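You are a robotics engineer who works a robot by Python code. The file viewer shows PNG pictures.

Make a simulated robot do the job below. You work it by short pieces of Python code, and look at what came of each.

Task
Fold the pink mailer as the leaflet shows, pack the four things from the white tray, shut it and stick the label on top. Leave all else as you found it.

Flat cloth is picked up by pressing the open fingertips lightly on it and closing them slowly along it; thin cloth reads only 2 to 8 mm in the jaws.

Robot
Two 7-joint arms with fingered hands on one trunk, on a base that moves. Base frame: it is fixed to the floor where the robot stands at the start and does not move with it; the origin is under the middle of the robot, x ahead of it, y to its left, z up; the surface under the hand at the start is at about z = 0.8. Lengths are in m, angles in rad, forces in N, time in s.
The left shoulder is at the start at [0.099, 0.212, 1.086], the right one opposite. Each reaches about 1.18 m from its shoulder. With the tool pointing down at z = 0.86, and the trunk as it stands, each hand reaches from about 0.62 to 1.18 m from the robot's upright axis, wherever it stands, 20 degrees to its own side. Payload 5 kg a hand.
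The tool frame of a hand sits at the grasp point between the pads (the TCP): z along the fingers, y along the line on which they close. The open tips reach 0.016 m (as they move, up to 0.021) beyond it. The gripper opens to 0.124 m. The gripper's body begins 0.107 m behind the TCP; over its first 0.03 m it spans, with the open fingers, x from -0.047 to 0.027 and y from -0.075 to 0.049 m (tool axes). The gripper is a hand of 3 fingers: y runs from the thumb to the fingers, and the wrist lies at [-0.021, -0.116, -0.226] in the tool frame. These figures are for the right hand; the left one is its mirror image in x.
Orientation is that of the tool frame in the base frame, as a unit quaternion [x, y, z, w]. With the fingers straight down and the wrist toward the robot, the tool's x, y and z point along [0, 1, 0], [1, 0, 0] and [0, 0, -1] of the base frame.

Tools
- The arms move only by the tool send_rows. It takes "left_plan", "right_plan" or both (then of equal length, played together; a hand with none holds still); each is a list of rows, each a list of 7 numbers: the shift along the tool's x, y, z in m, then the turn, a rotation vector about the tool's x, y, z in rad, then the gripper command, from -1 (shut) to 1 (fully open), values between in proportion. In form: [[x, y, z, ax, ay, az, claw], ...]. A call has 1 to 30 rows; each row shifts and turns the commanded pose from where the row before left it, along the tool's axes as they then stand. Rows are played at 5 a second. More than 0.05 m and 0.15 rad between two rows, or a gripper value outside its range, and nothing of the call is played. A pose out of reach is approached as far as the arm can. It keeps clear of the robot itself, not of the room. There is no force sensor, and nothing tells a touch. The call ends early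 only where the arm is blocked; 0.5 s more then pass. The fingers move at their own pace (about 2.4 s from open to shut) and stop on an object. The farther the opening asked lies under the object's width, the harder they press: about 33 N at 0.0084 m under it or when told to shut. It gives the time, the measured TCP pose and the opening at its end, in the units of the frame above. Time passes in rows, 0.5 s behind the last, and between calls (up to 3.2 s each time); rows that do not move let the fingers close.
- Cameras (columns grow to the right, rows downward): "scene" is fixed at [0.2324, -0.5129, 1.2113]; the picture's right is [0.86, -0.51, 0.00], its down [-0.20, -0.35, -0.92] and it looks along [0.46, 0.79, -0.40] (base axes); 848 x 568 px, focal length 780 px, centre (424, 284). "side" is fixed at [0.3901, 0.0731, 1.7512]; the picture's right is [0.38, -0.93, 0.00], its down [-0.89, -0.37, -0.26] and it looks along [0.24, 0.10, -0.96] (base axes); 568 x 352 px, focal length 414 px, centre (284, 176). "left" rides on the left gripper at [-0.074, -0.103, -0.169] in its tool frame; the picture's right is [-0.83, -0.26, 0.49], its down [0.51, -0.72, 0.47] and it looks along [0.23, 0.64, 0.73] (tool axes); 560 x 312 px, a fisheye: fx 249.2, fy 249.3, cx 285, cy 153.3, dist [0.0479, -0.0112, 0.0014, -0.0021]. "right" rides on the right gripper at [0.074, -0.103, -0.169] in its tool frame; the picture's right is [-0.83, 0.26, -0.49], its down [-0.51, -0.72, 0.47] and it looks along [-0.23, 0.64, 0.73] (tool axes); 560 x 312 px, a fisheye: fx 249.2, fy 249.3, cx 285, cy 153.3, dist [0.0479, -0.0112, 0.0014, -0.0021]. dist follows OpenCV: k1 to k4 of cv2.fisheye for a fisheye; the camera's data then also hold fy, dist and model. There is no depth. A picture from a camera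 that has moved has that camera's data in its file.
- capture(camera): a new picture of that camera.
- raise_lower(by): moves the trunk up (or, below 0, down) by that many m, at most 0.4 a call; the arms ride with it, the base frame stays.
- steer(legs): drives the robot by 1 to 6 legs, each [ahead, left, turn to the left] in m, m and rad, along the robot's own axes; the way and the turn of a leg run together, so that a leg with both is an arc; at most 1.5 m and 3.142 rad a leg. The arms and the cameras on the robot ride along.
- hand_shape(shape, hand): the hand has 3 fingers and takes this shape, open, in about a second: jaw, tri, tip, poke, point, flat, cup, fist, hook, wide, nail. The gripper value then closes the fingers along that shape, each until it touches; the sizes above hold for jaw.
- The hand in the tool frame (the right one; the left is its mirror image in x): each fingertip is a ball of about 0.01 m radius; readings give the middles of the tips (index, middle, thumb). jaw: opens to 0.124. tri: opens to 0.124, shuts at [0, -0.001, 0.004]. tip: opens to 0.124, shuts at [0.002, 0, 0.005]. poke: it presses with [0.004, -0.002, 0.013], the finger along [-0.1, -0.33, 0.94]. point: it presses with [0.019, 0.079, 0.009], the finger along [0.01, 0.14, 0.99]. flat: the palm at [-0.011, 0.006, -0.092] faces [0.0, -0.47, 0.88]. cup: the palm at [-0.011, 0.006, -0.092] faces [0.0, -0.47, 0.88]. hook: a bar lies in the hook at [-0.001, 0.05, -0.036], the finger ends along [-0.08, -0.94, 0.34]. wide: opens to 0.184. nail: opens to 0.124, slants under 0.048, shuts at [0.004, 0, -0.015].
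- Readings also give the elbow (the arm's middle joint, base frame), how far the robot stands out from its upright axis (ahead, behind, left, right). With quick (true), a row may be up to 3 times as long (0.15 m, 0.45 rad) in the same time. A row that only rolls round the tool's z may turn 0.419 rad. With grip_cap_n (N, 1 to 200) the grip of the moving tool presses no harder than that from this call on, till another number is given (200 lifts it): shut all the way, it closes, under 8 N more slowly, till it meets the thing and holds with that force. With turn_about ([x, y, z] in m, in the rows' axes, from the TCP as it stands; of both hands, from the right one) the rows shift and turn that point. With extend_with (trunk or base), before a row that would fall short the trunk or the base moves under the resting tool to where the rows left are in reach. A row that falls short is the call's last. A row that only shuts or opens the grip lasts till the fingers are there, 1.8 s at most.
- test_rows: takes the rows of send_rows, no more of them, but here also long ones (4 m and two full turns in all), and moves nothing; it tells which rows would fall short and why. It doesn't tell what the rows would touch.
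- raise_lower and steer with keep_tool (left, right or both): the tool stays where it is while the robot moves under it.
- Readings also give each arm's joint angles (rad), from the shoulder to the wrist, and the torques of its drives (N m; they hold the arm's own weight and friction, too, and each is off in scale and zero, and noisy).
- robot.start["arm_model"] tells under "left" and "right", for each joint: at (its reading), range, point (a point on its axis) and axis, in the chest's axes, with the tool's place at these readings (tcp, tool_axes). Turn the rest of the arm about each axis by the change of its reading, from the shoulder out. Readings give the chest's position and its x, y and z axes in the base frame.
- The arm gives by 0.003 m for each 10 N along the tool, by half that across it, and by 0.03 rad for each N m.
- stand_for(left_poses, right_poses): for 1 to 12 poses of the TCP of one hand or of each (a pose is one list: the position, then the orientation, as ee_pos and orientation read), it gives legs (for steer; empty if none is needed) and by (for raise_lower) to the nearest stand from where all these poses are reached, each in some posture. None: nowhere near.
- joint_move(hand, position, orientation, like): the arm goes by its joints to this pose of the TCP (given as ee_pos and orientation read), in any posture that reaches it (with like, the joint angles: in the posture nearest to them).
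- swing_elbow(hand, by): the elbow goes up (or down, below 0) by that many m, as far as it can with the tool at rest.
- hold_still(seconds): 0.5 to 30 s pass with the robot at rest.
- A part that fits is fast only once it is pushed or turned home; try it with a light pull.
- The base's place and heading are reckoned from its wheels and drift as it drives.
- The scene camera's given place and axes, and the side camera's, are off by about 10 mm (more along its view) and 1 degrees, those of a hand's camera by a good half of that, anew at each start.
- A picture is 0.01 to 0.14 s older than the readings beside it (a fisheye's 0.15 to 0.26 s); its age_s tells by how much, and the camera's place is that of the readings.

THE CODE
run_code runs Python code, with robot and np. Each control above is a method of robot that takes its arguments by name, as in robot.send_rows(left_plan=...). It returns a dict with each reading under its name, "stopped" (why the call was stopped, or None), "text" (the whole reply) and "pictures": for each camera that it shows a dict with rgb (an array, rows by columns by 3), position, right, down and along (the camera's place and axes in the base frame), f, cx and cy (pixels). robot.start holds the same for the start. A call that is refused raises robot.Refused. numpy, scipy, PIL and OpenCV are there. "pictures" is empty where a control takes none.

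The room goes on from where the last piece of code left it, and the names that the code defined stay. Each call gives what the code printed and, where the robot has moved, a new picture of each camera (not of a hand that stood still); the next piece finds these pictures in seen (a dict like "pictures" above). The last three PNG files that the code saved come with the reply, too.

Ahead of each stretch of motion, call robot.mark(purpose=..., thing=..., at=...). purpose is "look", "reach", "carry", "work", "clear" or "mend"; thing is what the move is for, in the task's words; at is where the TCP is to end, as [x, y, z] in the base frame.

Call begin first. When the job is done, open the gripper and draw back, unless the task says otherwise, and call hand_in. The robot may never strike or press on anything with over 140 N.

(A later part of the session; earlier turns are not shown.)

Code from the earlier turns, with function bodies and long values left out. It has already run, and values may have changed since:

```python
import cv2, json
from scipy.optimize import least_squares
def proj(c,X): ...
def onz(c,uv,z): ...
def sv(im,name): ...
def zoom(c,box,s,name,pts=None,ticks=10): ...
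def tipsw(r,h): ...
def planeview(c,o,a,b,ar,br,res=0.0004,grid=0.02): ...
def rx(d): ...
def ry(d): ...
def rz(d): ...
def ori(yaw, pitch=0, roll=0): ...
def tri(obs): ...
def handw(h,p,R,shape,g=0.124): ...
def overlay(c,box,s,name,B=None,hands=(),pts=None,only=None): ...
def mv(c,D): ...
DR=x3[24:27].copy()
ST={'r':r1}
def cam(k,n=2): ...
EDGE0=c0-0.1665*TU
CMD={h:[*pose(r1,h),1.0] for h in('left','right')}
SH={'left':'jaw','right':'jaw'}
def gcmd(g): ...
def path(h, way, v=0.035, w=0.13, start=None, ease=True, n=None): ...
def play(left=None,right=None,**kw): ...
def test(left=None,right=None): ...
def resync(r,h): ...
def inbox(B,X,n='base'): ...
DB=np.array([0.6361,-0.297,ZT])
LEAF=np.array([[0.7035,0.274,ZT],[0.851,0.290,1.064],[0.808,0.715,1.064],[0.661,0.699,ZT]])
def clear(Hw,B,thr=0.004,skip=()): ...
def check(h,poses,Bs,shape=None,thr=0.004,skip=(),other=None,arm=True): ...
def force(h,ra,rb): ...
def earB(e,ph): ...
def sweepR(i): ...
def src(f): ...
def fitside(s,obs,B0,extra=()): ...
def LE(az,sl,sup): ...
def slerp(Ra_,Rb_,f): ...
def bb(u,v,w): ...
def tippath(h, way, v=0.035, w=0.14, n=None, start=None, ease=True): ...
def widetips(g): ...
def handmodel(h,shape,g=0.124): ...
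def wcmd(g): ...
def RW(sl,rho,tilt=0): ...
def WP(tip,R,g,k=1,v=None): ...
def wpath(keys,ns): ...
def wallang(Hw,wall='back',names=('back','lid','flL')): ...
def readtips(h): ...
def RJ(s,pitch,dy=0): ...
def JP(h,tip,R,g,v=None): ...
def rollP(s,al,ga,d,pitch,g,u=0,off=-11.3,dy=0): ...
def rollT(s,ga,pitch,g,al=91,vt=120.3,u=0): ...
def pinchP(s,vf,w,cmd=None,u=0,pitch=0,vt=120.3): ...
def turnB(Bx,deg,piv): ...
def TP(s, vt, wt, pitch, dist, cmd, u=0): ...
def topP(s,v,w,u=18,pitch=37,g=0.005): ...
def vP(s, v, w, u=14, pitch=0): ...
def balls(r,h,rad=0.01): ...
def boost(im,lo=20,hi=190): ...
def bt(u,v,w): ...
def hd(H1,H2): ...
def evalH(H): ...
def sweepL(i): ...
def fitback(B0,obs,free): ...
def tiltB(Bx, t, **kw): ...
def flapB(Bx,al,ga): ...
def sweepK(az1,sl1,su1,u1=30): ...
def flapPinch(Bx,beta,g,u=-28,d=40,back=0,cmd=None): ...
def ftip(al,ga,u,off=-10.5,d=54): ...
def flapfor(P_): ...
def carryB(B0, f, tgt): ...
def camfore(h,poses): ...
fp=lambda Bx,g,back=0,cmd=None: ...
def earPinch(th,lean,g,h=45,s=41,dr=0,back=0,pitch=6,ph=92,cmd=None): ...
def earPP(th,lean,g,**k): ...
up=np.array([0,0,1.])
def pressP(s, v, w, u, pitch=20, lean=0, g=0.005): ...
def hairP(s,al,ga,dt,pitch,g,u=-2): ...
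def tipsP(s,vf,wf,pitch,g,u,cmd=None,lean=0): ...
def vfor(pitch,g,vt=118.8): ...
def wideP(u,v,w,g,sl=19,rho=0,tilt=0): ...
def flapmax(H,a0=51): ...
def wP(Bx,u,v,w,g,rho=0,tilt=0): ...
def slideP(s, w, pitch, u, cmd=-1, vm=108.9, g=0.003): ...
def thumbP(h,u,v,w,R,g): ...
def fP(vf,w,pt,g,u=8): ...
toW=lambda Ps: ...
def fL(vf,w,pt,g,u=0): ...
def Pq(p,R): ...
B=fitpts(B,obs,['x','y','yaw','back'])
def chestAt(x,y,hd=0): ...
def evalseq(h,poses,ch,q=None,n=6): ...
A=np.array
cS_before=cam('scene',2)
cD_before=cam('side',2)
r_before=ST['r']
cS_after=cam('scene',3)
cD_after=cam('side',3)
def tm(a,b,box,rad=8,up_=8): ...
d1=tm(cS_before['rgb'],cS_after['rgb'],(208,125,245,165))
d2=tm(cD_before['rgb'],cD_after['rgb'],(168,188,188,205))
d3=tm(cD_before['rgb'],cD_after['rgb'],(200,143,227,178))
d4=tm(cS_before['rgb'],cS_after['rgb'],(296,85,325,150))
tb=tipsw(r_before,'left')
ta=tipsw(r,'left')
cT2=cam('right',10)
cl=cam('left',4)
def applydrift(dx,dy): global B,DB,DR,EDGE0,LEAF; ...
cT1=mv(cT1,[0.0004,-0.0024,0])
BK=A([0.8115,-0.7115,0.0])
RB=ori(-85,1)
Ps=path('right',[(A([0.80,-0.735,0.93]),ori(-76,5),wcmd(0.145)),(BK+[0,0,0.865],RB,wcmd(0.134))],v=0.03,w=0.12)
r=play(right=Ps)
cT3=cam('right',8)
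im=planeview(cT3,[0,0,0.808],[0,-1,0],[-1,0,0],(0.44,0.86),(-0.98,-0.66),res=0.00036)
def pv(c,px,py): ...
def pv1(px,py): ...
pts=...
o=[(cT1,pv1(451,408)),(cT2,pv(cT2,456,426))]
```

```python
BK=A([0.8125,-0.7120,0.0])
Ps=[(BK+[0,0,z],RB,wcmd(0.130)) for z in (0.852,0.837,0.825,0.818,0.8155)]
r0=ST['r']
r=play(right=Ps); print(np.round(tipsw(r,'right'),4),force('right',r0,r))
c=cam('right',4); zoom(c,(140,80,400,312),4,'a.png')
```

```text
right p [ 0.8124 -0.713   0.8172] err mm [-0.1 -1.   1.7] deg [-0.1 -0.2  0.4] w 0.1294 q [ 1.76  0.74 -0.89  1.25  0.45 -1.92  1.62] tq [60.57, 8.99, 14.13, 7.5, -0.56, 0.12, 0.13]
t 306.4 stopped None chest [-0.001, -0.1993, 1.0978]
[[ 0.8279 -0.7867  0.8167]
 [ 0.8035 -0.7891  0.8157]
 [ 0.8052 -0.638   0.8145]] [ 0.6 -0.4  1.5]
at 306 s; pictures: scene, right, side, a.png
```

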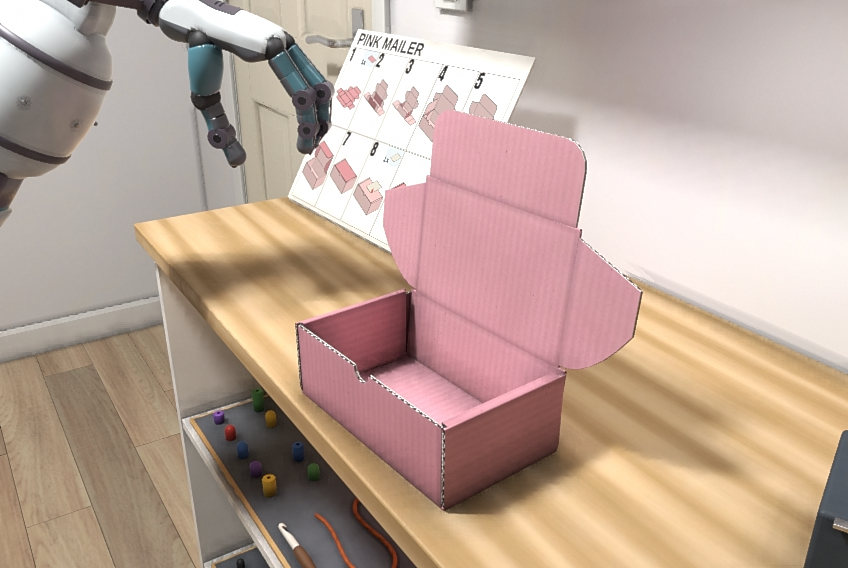

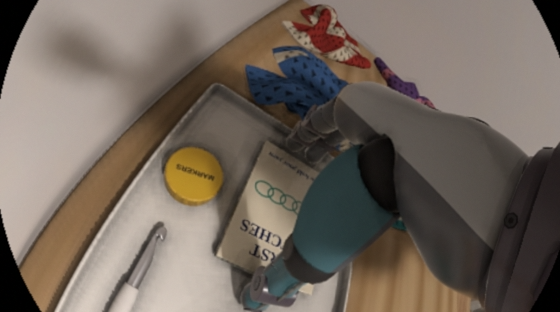

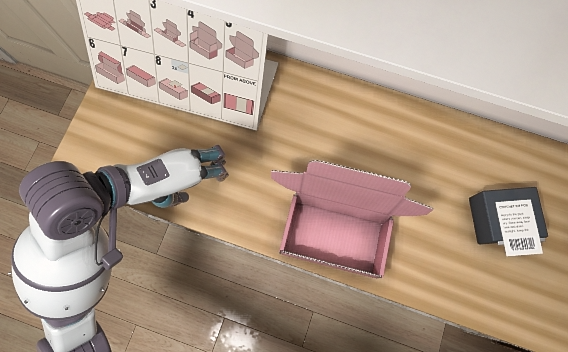

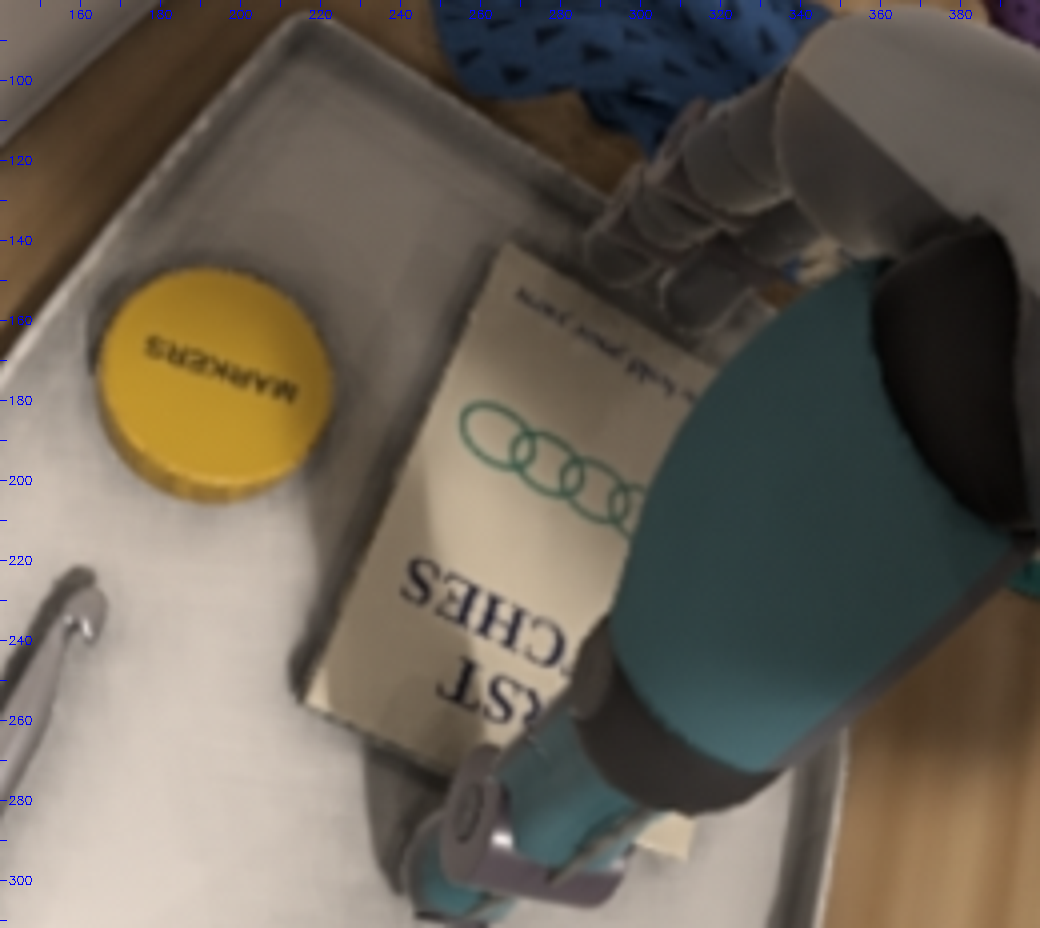

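```python
RB=ori(-85,0.2); pG=BK+[0,-0.001,0.8135]
robot.mark(purpose='reach',thing='booklet',at=list(map(float,pG)))
r=play(right=[(pG,RB,wcmd(0.122)),(pG,RB,-1.0),(pG,RB,-1.0)],grip_cap_n=12)
print(np.round(tipsw(r,'right'),4),force('right',r0,r),r['right_fingertips'])
c=cam('right',1); c=cam('right',4); zoom(c,(140,80,400,312),4,'a.png')
```

```text
right p [ 0.8124 -0.7135  0.8175] err mm [-0.1 -0.5  4. ] deg [-0.6  0.1 -0.2] w 0.1175 q [ 1.77  0.73 -0.88  1.24  0.45 -1.92  1.62] tq [57.08, 9.46, 14.69, 6.46, -0.38, 0.12, 0.14]
t 307.5 stopped None chest [-0.0015, -0.1989, 1.0978]
[[ 0.8269 -0.7795  0.8133]
 [ 0.8031 -0.7891  0.8158]
 [ 0.8062 -0.6444  0.8136]] [0.1 1.2 4.7] [[0.0089, 0.0669, 0.0051], [-0.0156, 0.0745, 0.0028], [-0.0004, -0.0694, 0.0029]]
at 308 s; pictures: scene, right, side, a.png
```

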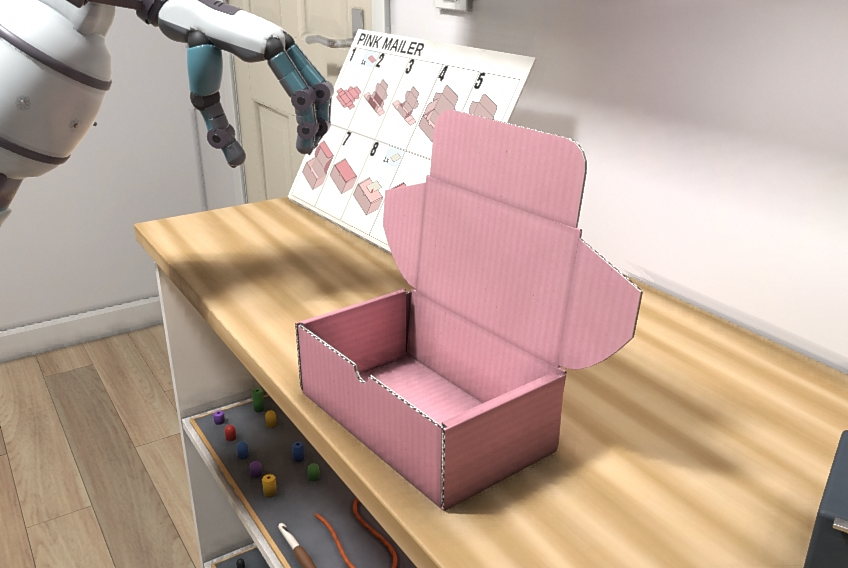

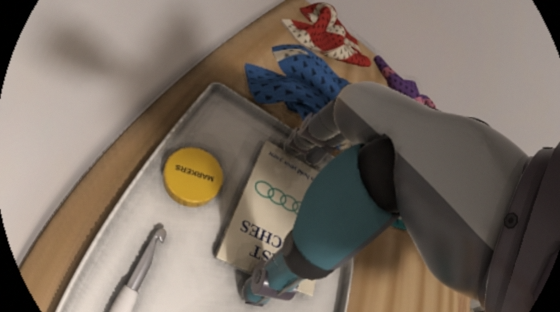

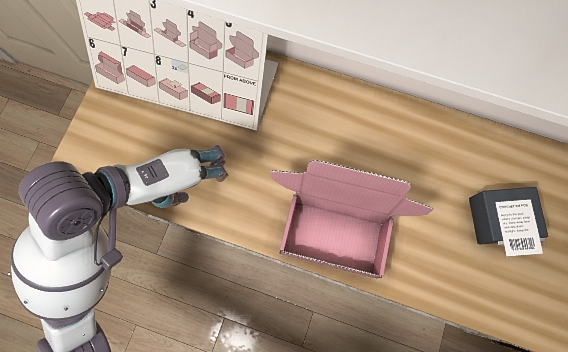

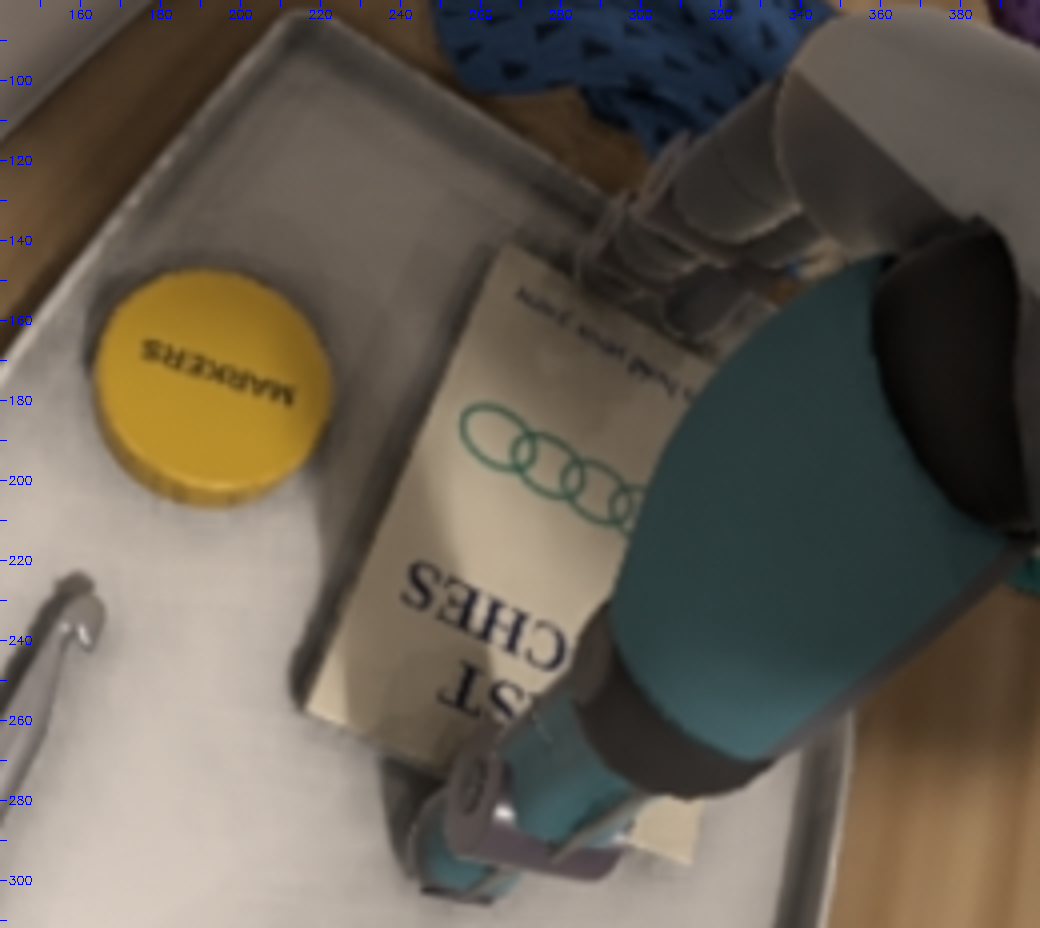

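```python
rr=robot.capture(camera='right'); print({k:v for k,v in rr.items() if k not in('pictures','text')})
```

```text
{'stopped': None, 'taken': ''}
at 308 s; pictures: none, as the robot has not moved
```

```python
robot.mark(purpose='carry',thing='booklet',at=list(map(float,bb(0,5,16))))
Ps=[(pG+up*z,RB,-1.0) for z in (0.002,0.005,0.010,0.018,0.028,0.04)]
r=play(right=Ps); print(np.round(tipsw(r,'right'),4),force('right',r0,r),r['right_fingertips'])
c=cam('right',1); c=cam('right',4); zoom(c,(140,80,400,312),4,'a.png')
```

```text
right p [ 0.8126 -0.7128  0.8533] err mm [ 0.1  0.2 -0.2] deg [-0.  -0.1 -0.2] w 0.1143 q [ 1.82  0.74 -0.89  1.25  0.48 -1.96  1.6 ] tq [64.44, 8.55, 15.89, 8.58, -0.92, 0.15, -0.06]
t 309.2 stopped None chest [-0.0008, -0.1993, 1.0973]
[[ 0.8265 -0.7784  0.8493]
 [ 0.8024 -0.7825  0.8499]
 [ 0.8058 -0.6446  0.8494]] [ 0.9 -2.1 -2.5] [[0.0083, 0.0665, 0.0043], [-0.016, 0.0686, 0.0037], [-0.0011, -0.0685, 0.0036]]
at 309 s; pictures: scene, right, side, a.png
```

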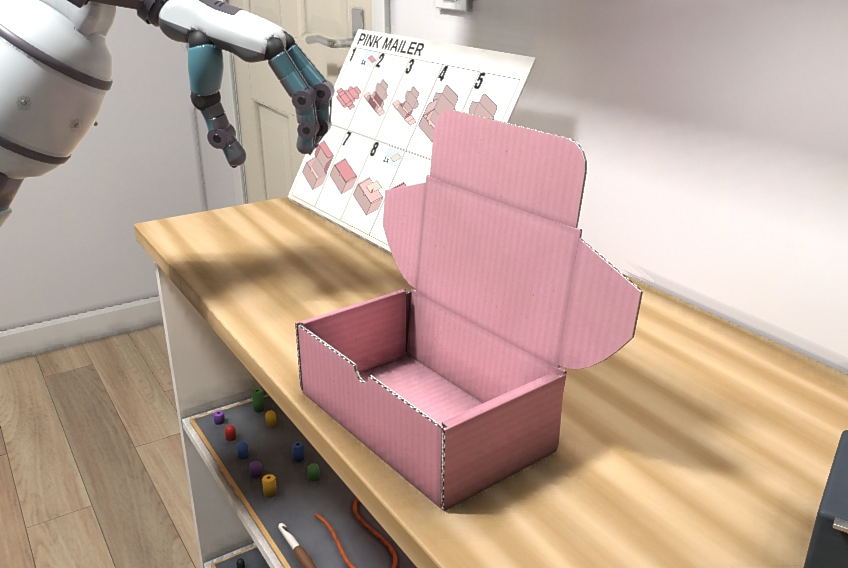

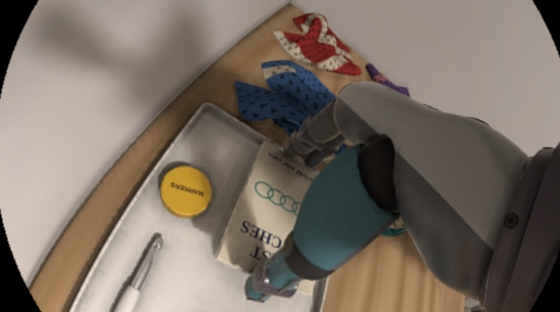

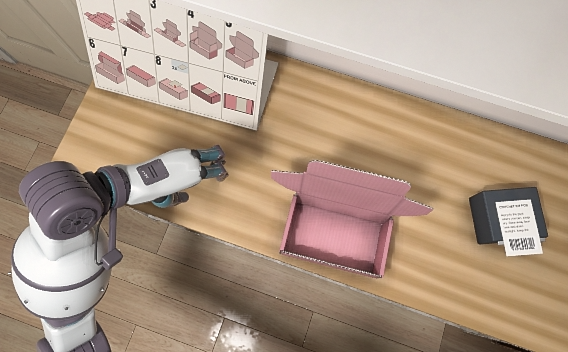

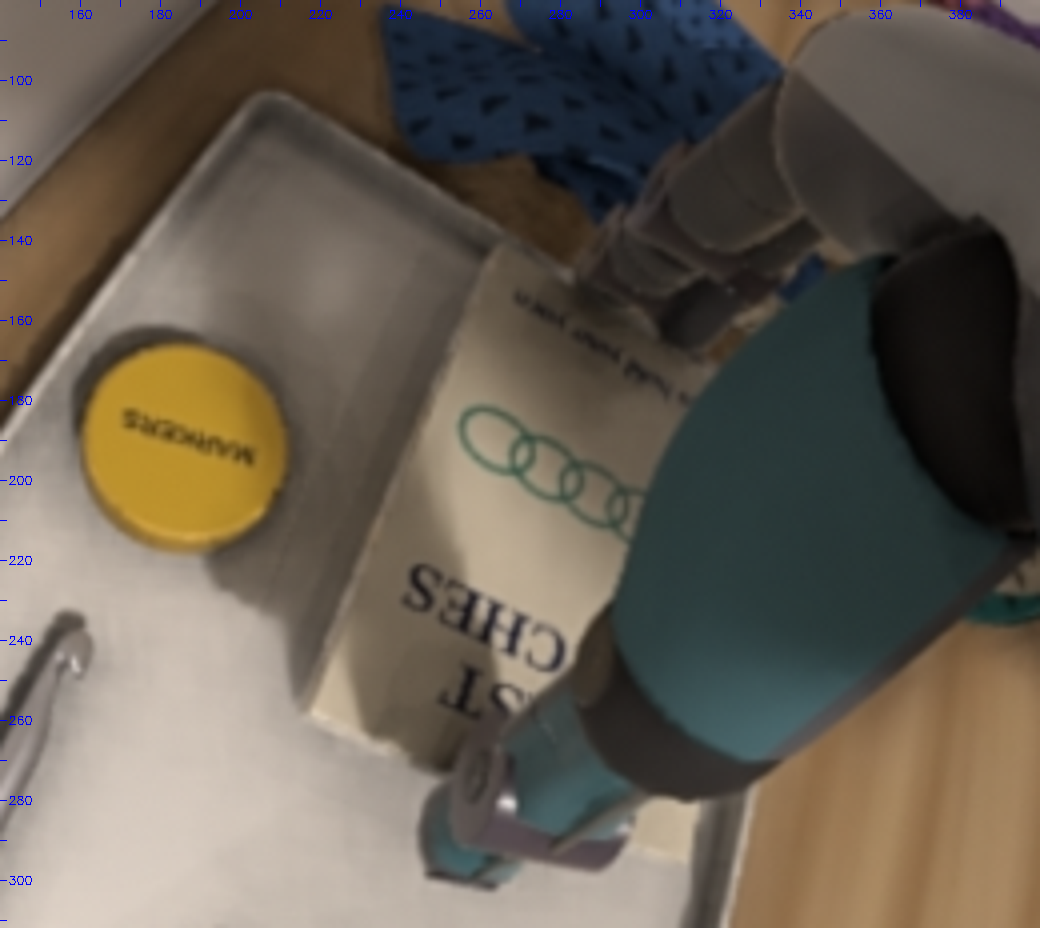

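```python
def held(P_,half,c,n=7):
    g=np.array([[x,y,0] for x in np.linspace(-half[0],half[0],n) for y in np.linspace(-half[1],half[1],n)])+c
    return {'thing':np.c_[g@P_[1].T+P_[0],np.full(len(g),half[2])]}
def checkheld(Ps,half,c,thr=0.01,skip=('base',)):
    w={}
    for i,P_ in enumerate(Ps):
        for k,d in clear(held(P_,half,c),B,thr,skip).items():
            if k not in w or d<w[k][0]: w[k]=(d,i)
    print('held',w)
YB=B['yaw']+90
Pc=path('right',[(A([0.775,-0.675,0.925]),ori(-68,2),-1.0),(A([0.63,-0.46,0.965]),ori(5,3),-1.0),(bb(-8,-210,150),ori(72,2),-1.0),(bb(-3,-40,122),ori(YB-2,0),-1.0),(bb(-1,-3,100),ori(YB,0),-1.0)],v=0.04,w=0.135)
Pd=path('right',[(bb(-1,-3,30),ori(YB,0),-1.0,0.022),(bb(-1,-3,14.5),ori(YB,0),-1.0,0.008)],start=Pc[-1])
print(len(Pc),len(Pd))
asj=lambda Ps,g:[(p,R,gcmd(g)) for p,R,_ in Ps]
check('right',asj(Pc+Pd,0.116),B,shape='jaw',thr=0.012,skip=('base',),other=handw('left',*CMD['left'][:2],'jaw',0.06)); checkheld(Pc+Pd,(0.042,0.06,0.003),A([-0.003,-0.001,0.01]))
print(camfore('right',Pc+Pd)); test(right=Pc+Pd)
```

```text
27 7
right 34 {'index/table': (1.0, 33), 'middle/table': (0.4, 33), 'thumb/table': (2.4, 33)}
   q range [ 1.84  0.29 -1.29  1.33  0.52 -1.95 -0.31] [ 1.98  1.11 -0.92  2.17  1.6  -1.19  1.58]
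held {'thing/table': (2.7, 33)}
[112, 112, 112, 112, 112, 112, 112, 112, 112, 112, 112, 112, 112, 112, 112, 112, 112, 112, 112, 112, 111, 110, 110, 108, 106, 105, 105, 106, 106, 106, 106, 106, 106, 106]
every row is in reach
right fingertips at the last pose, as now bent (base frame): [[0.508, 0.071, 0.812], [0.532, 0.077, 0.813], [0.535, -0.06, 0.814]]
at 309 s; pictures: scene, side
```

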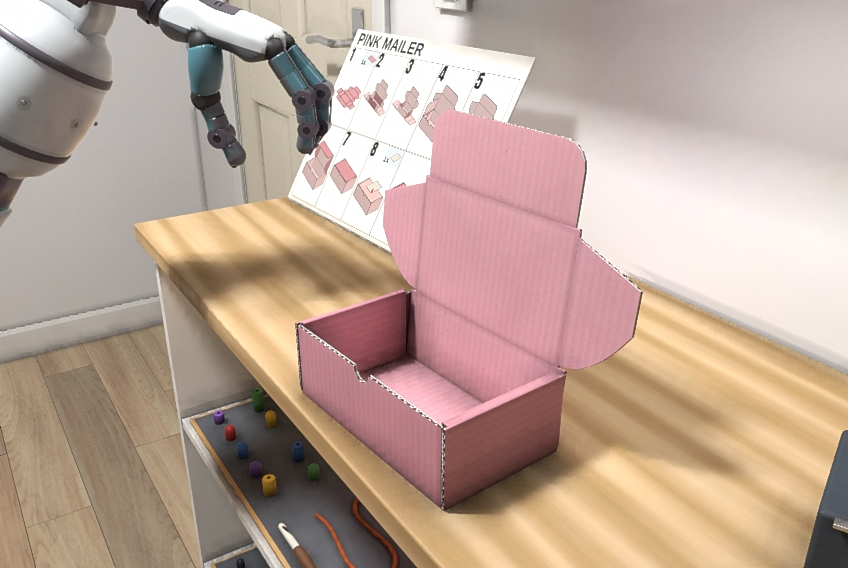

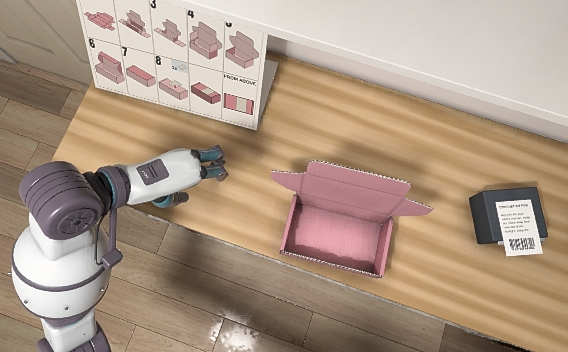

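```python
r=play(right=Pc); print(np.round(inbox(B,tipsw(r,'right')),1),r['right_fingertips'])
cd=cam('side',2); cl=cam('left',2); cs=cam('scene',2)
overlay(cd,(240,140,440,300),5,'a.png',B,only=('base','front','back','topL','topR'),pts=tipsw(r,'right'))
overlay(cl,(280,0,480,190),5,'b.png',B,only=('outL','outR','front','back'),pts=tipsw(r,'right'))
```

```text
right p [0.5267 0.0071 0.9032] err mm [0.2 0.3 1.4] deg [-0.1 -0.  -0. ] w 0.0333 q [ 1.83  0.22 -1.05  1.8   1.46 -1.43 -0.27] tq [58.42, -3.51, 17.55, 5.29, 0.57, 0.94, -0.03]
t 315.9 stopped None chest [-0.0009, -0.1993, 1.0975]
[[ -9.4  63.2  95.3]
 [ 14.2   3.   96.5]
 [ -0.1 -17.   98. ]] [[0.0086, 0.0659, 0.006], [-0.015, 0.0057, 0.0049], [-0.0007, -0.0143, 0.0034]]
at 319 s; pictures: scene, right, side, a.png, b.png
```

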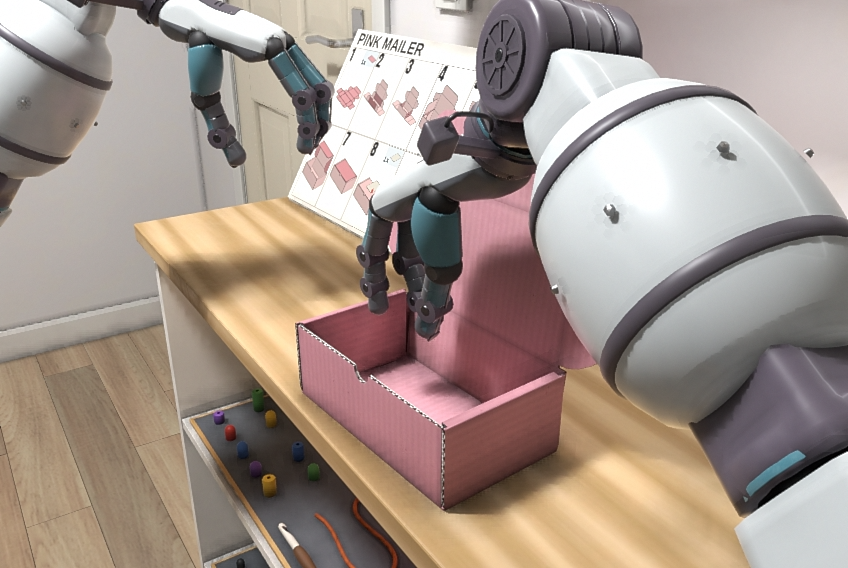

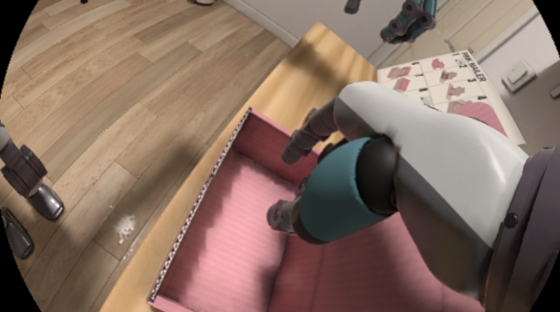

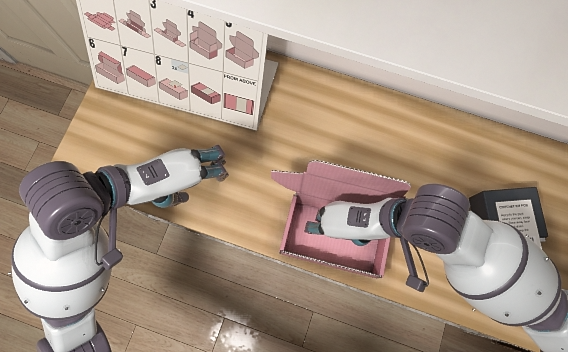

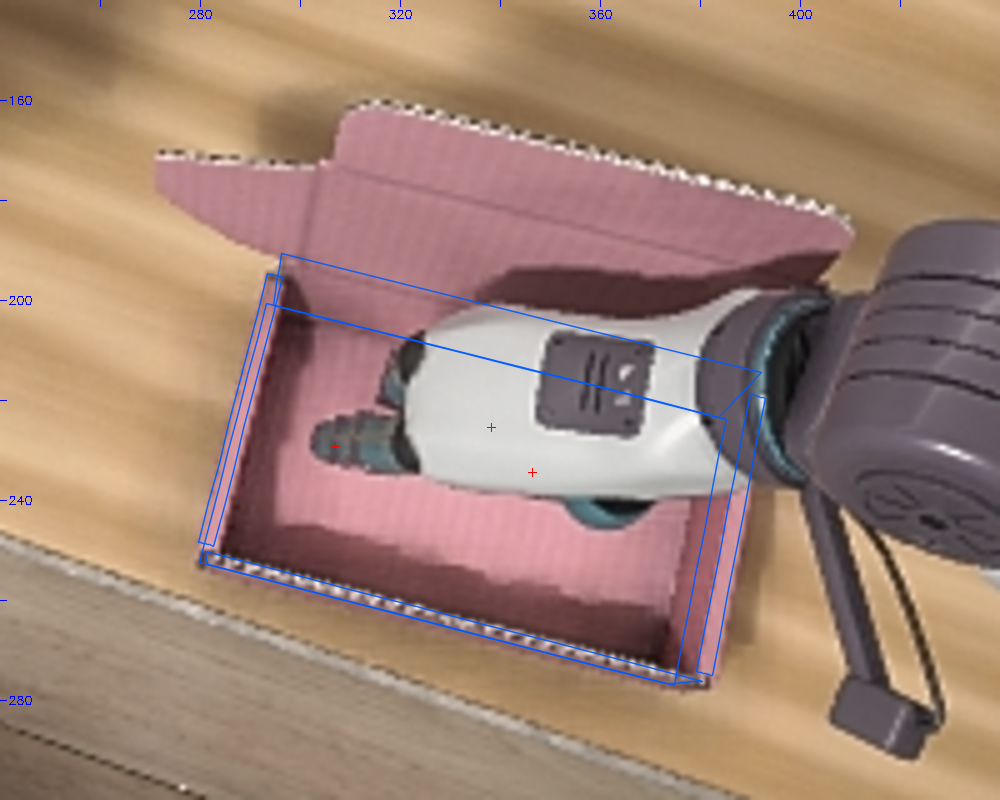

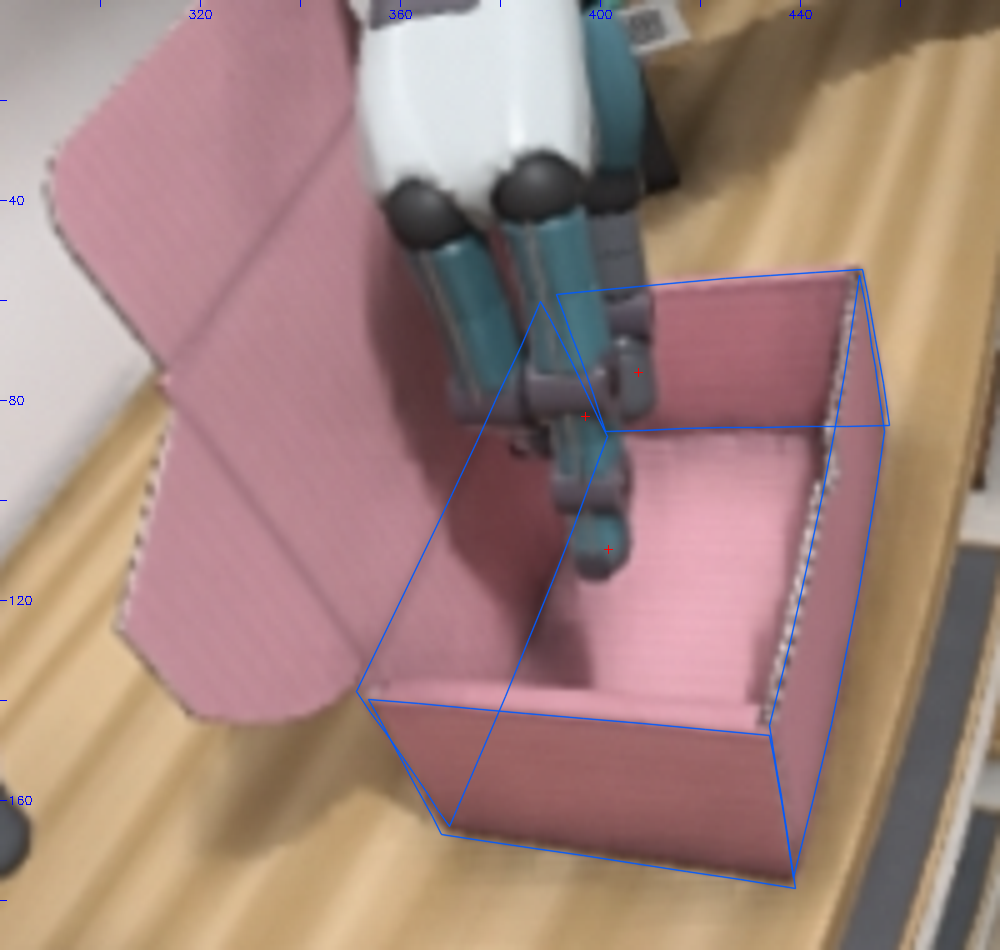

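```python
zoom(cl,(330,0,530,100),5.5,'a.png')
zoom(cd,(420,150,568,352),5,'b.png')
cr=cam('right',3); zoom(cr,(0,0,560,312),2.2,'c.png',ticks=20)
```

```text
at 320 s; pictures: a.png, b.png, c.png
```

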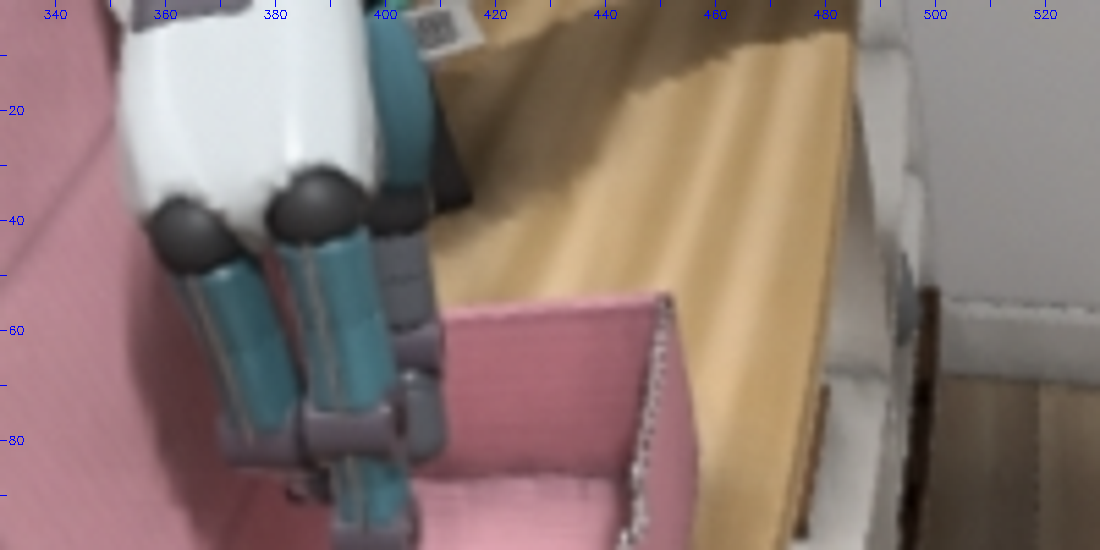

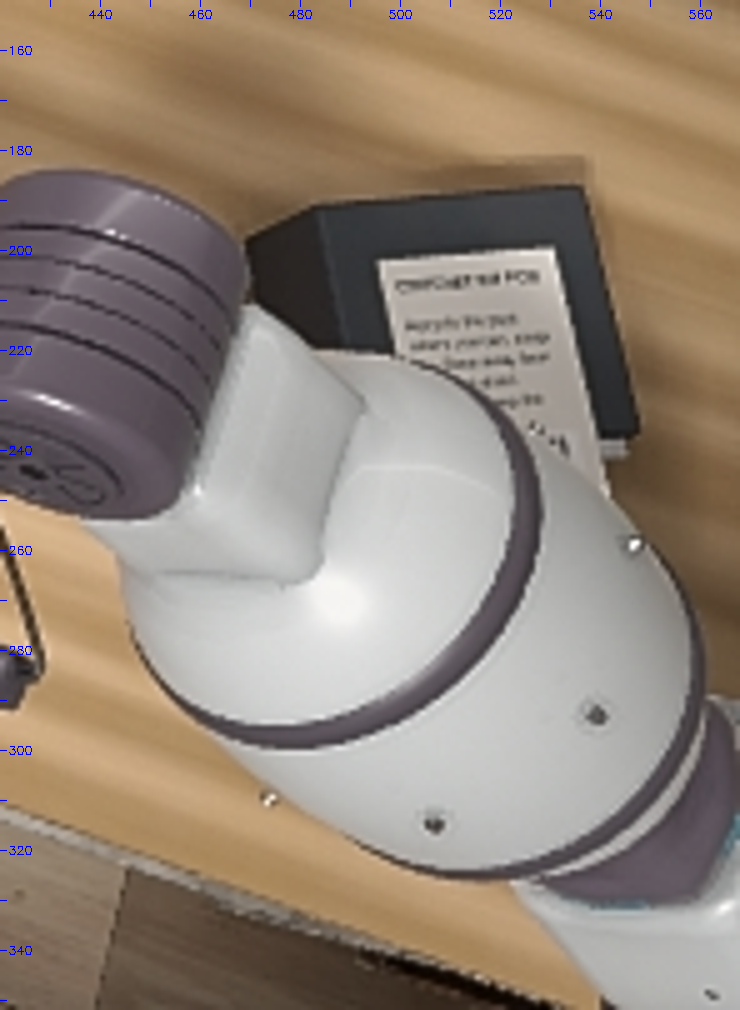

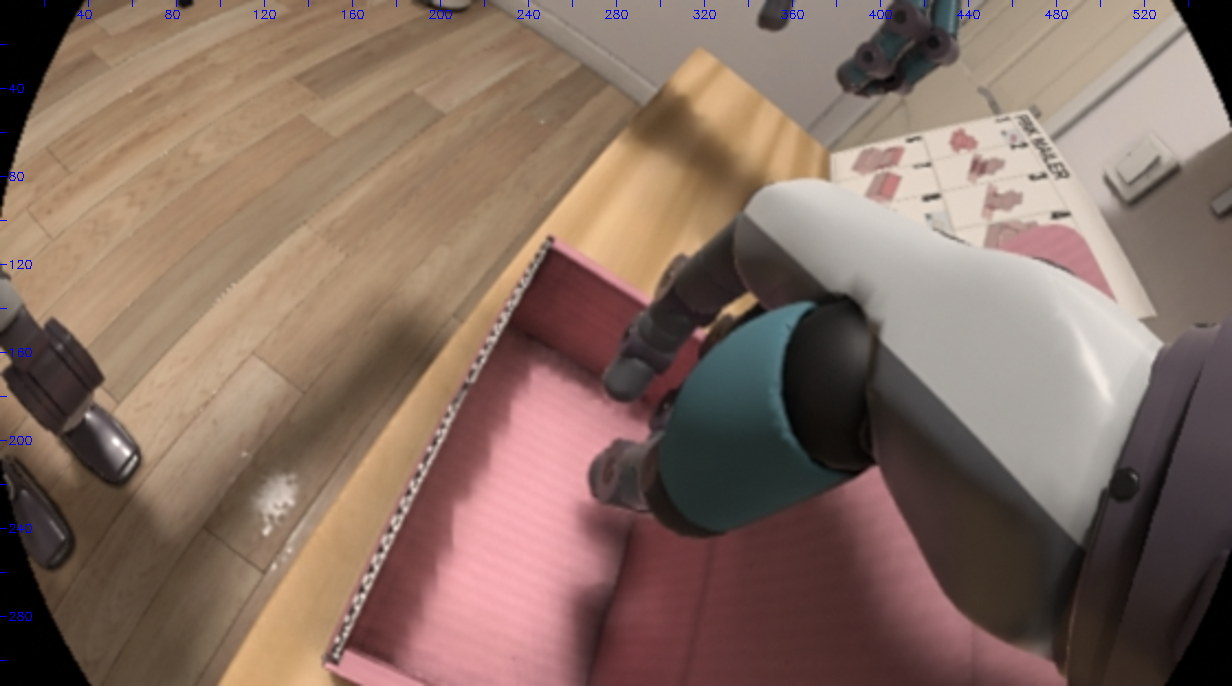

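```python
V2=(A([0.62,-0.60,0.975]),ori(-38,12),wcmd(0.10))
Pb=path('right',[(bb(-8,-60,130),ori(YB-4,1),wcmd(0.07)),(bb(-12,-210,155),ori(70,5),wcmd(0.09)),(A([0.59,-0.42,0.975]),ori(10,10),wcmd(0.10)),V2],v=0.04,w=0.14)
check('right',asj(Pb,0.12),B,shape='jaw',thr=0.012); print(len(Pb))
robot.mark(purpose='mend',thing='booklet (slipped out of the fingers)',at=list(map(float,V2[0])))
r=play(right=Pb); print(r['right_fingertips'])
cT4=cam('right',6)
zoom(cT4,(0,0,400,312),3,'a.png',ticks=20)
im=planeview(cT4,[0,0,0.808],[0,-1,0],[-1,0,0],(0.38,0.90),(-0.98,-0.54),res=0.00045); sv(im,'b.png')
```

```text
right 20 {}
   q range [ 1.72  0.27 -1.03  1.83  0.73 -1.83 -0.25] [ 1.85  1.18 -0.77  2.3   1.51 -1.36  1.36]
20
right p [ 0.6176 -0.6019  0.9774] err mm [-2.4 -1.9  2.4] deg [-0.  -0.2  0. ] w 0.0992 q [ 1.67  1.13 -0.73  2.2   0.68 -1.89  1.29] tq [39.85, 13.56, 17.42, 1.63, -0.96, 0.63, 0.05]
t 324.9 stopped None chest [-0.0011, -0.1993, 1.0979]
[[0.0087, 0.0591, 0.0048], [-0.0164, 0.0595, 0.0052], [0.0005, -0.0613, 0.004]]
at 325 s; pictures: scene, right, side, a.png, b.png
```

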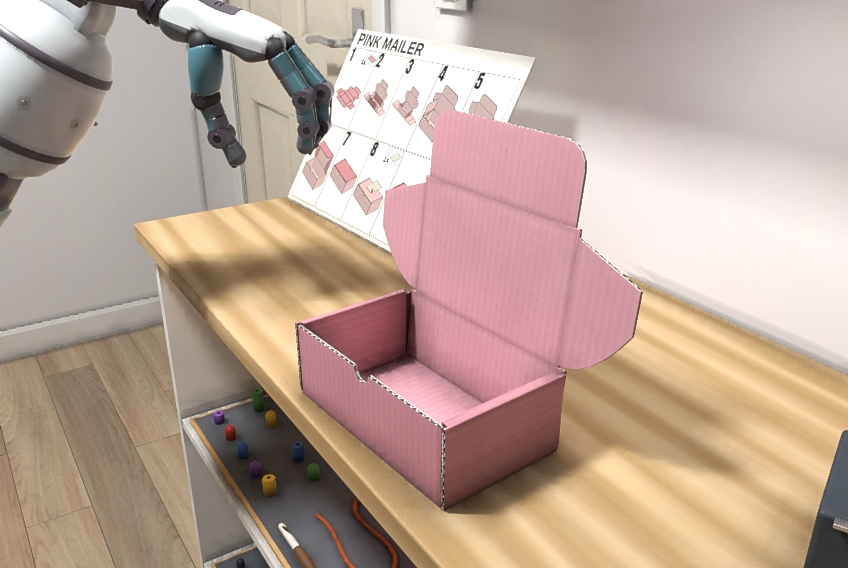

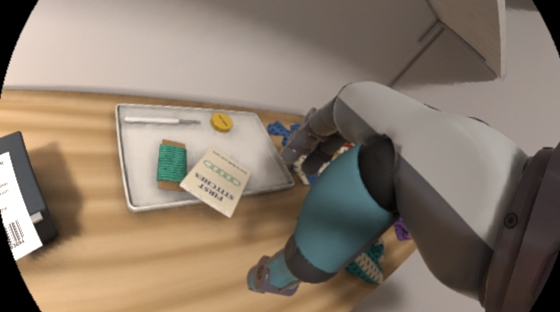

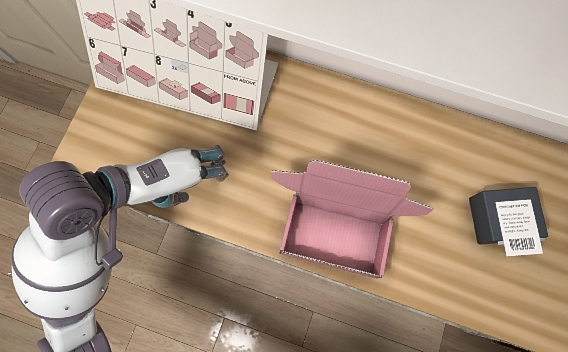

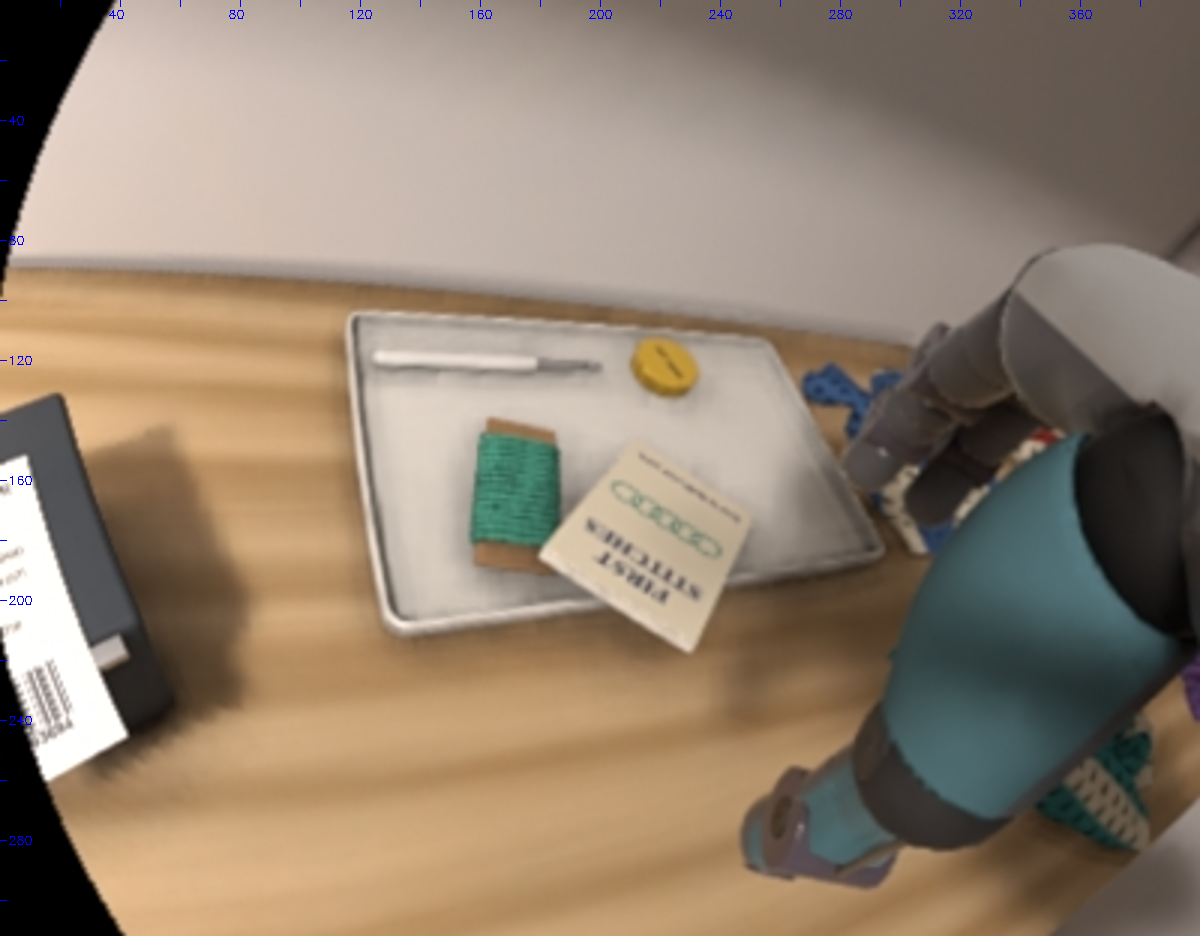

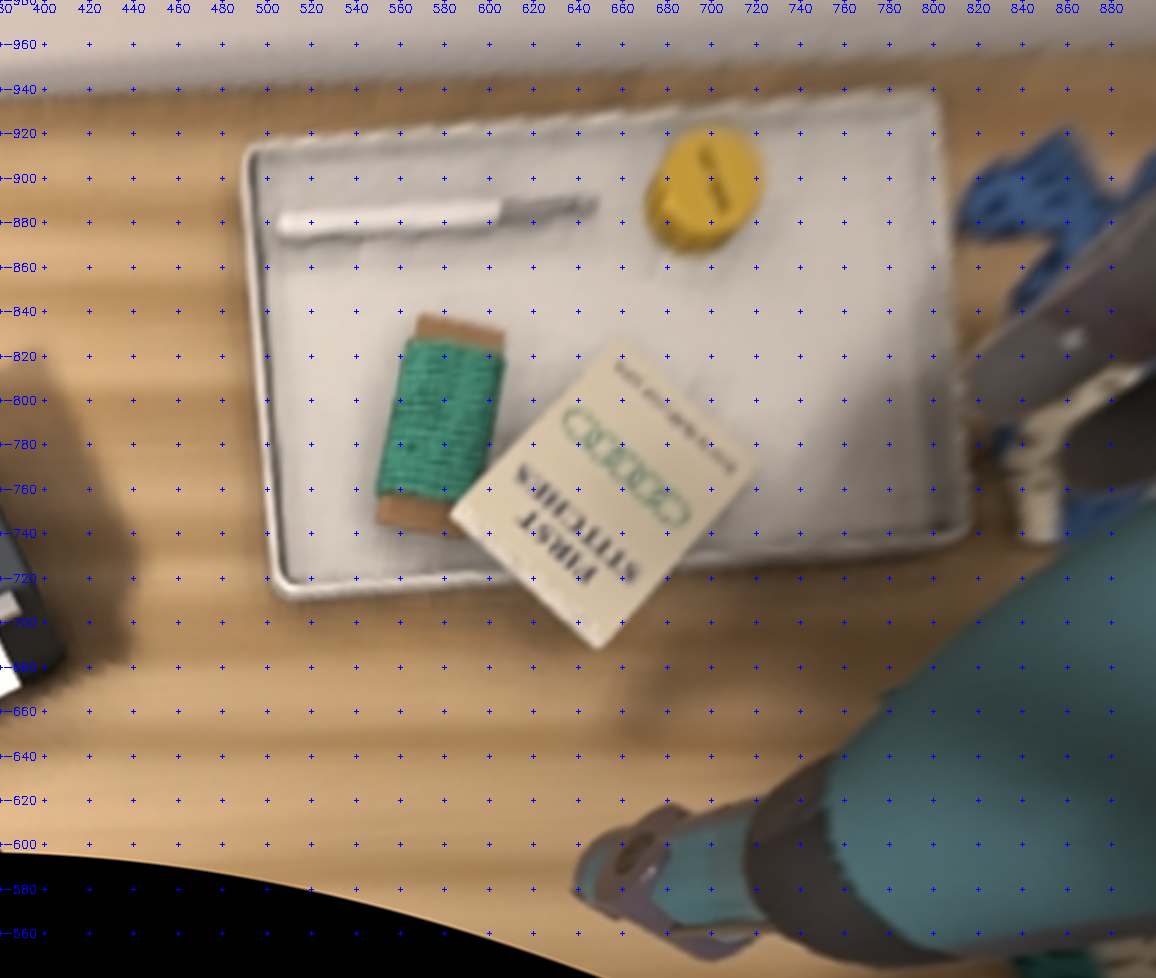

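```python
cT4=cam('right',12)
zoom(cT4,(150,130,270,230),9,'a.png')
def pv4(px,py): return proj(cT4,A([0.98-py*0.00045,-(0.38+px*0.00045),0.808]))[0]
uvs=[pv4(621,337),pv4(765,468),pv4(599,650),pv4(450,514)]; print(np.round(uvs,1))
LOC=A([[0.0595,0.0415,0],[0.0595,-0.0415,0],[-0.0595,-0.0415,0],[-0.0595,0.0415,0]])
def fb(x):
    X=LOC@(rz(x[3])@ry(x[4])@rx(x[5])).T+x[:3]
    return np.r_[(proj(cT4,X)-uvs).ravel(),(X[0,2]-0.811)*1000]
s=least_squares(fb,[0.75,-0.65,0.817,-40,4,-3],x_scale=[.001,.001,.001,1,1,1]); x=s.x; RBK=rz(x[3])@ry(x[4])@rx(x[5]); CBK=x[:3]
print(np.round(x,4),np.round(s.fun,1)); print(np.round(LOC@RBK.T+CBK,4))
print('rim',np.round(onz(cT4,[pv4(300,596),pv4(480,581),pv4(720,560),pv4(950,541)],0.815),4))
```

```text
[[212.7 146.4]
 [252.8 172.8]
 [230.5 217.9]
 [179.7 185.5]]
[  0.7518  -0.6475   0.8196 -43.336    6.9096  -1.5545] [ 0.5  1.  -0.7 -0.3 -0.7 -0.7  0.6  0.4  0.4]
[[ 0.8231 -0.6578  0.8114]
 [ 0.7664 -0.7183  0.8136]
 [ 0.6805 -0.6372  0.8279]
 [ 0.7372 -0.5767  0.8257]]
rim [[ 0.7083 -0.5139  0.815 ]
 [ 0.7149 -0.5931  0.815 ]
 [ 0.7242 -0.6987  0.815 ]
 [ 0.7325 -0.7999  0.815 ]]
at 325 s; pictures: a.png
```

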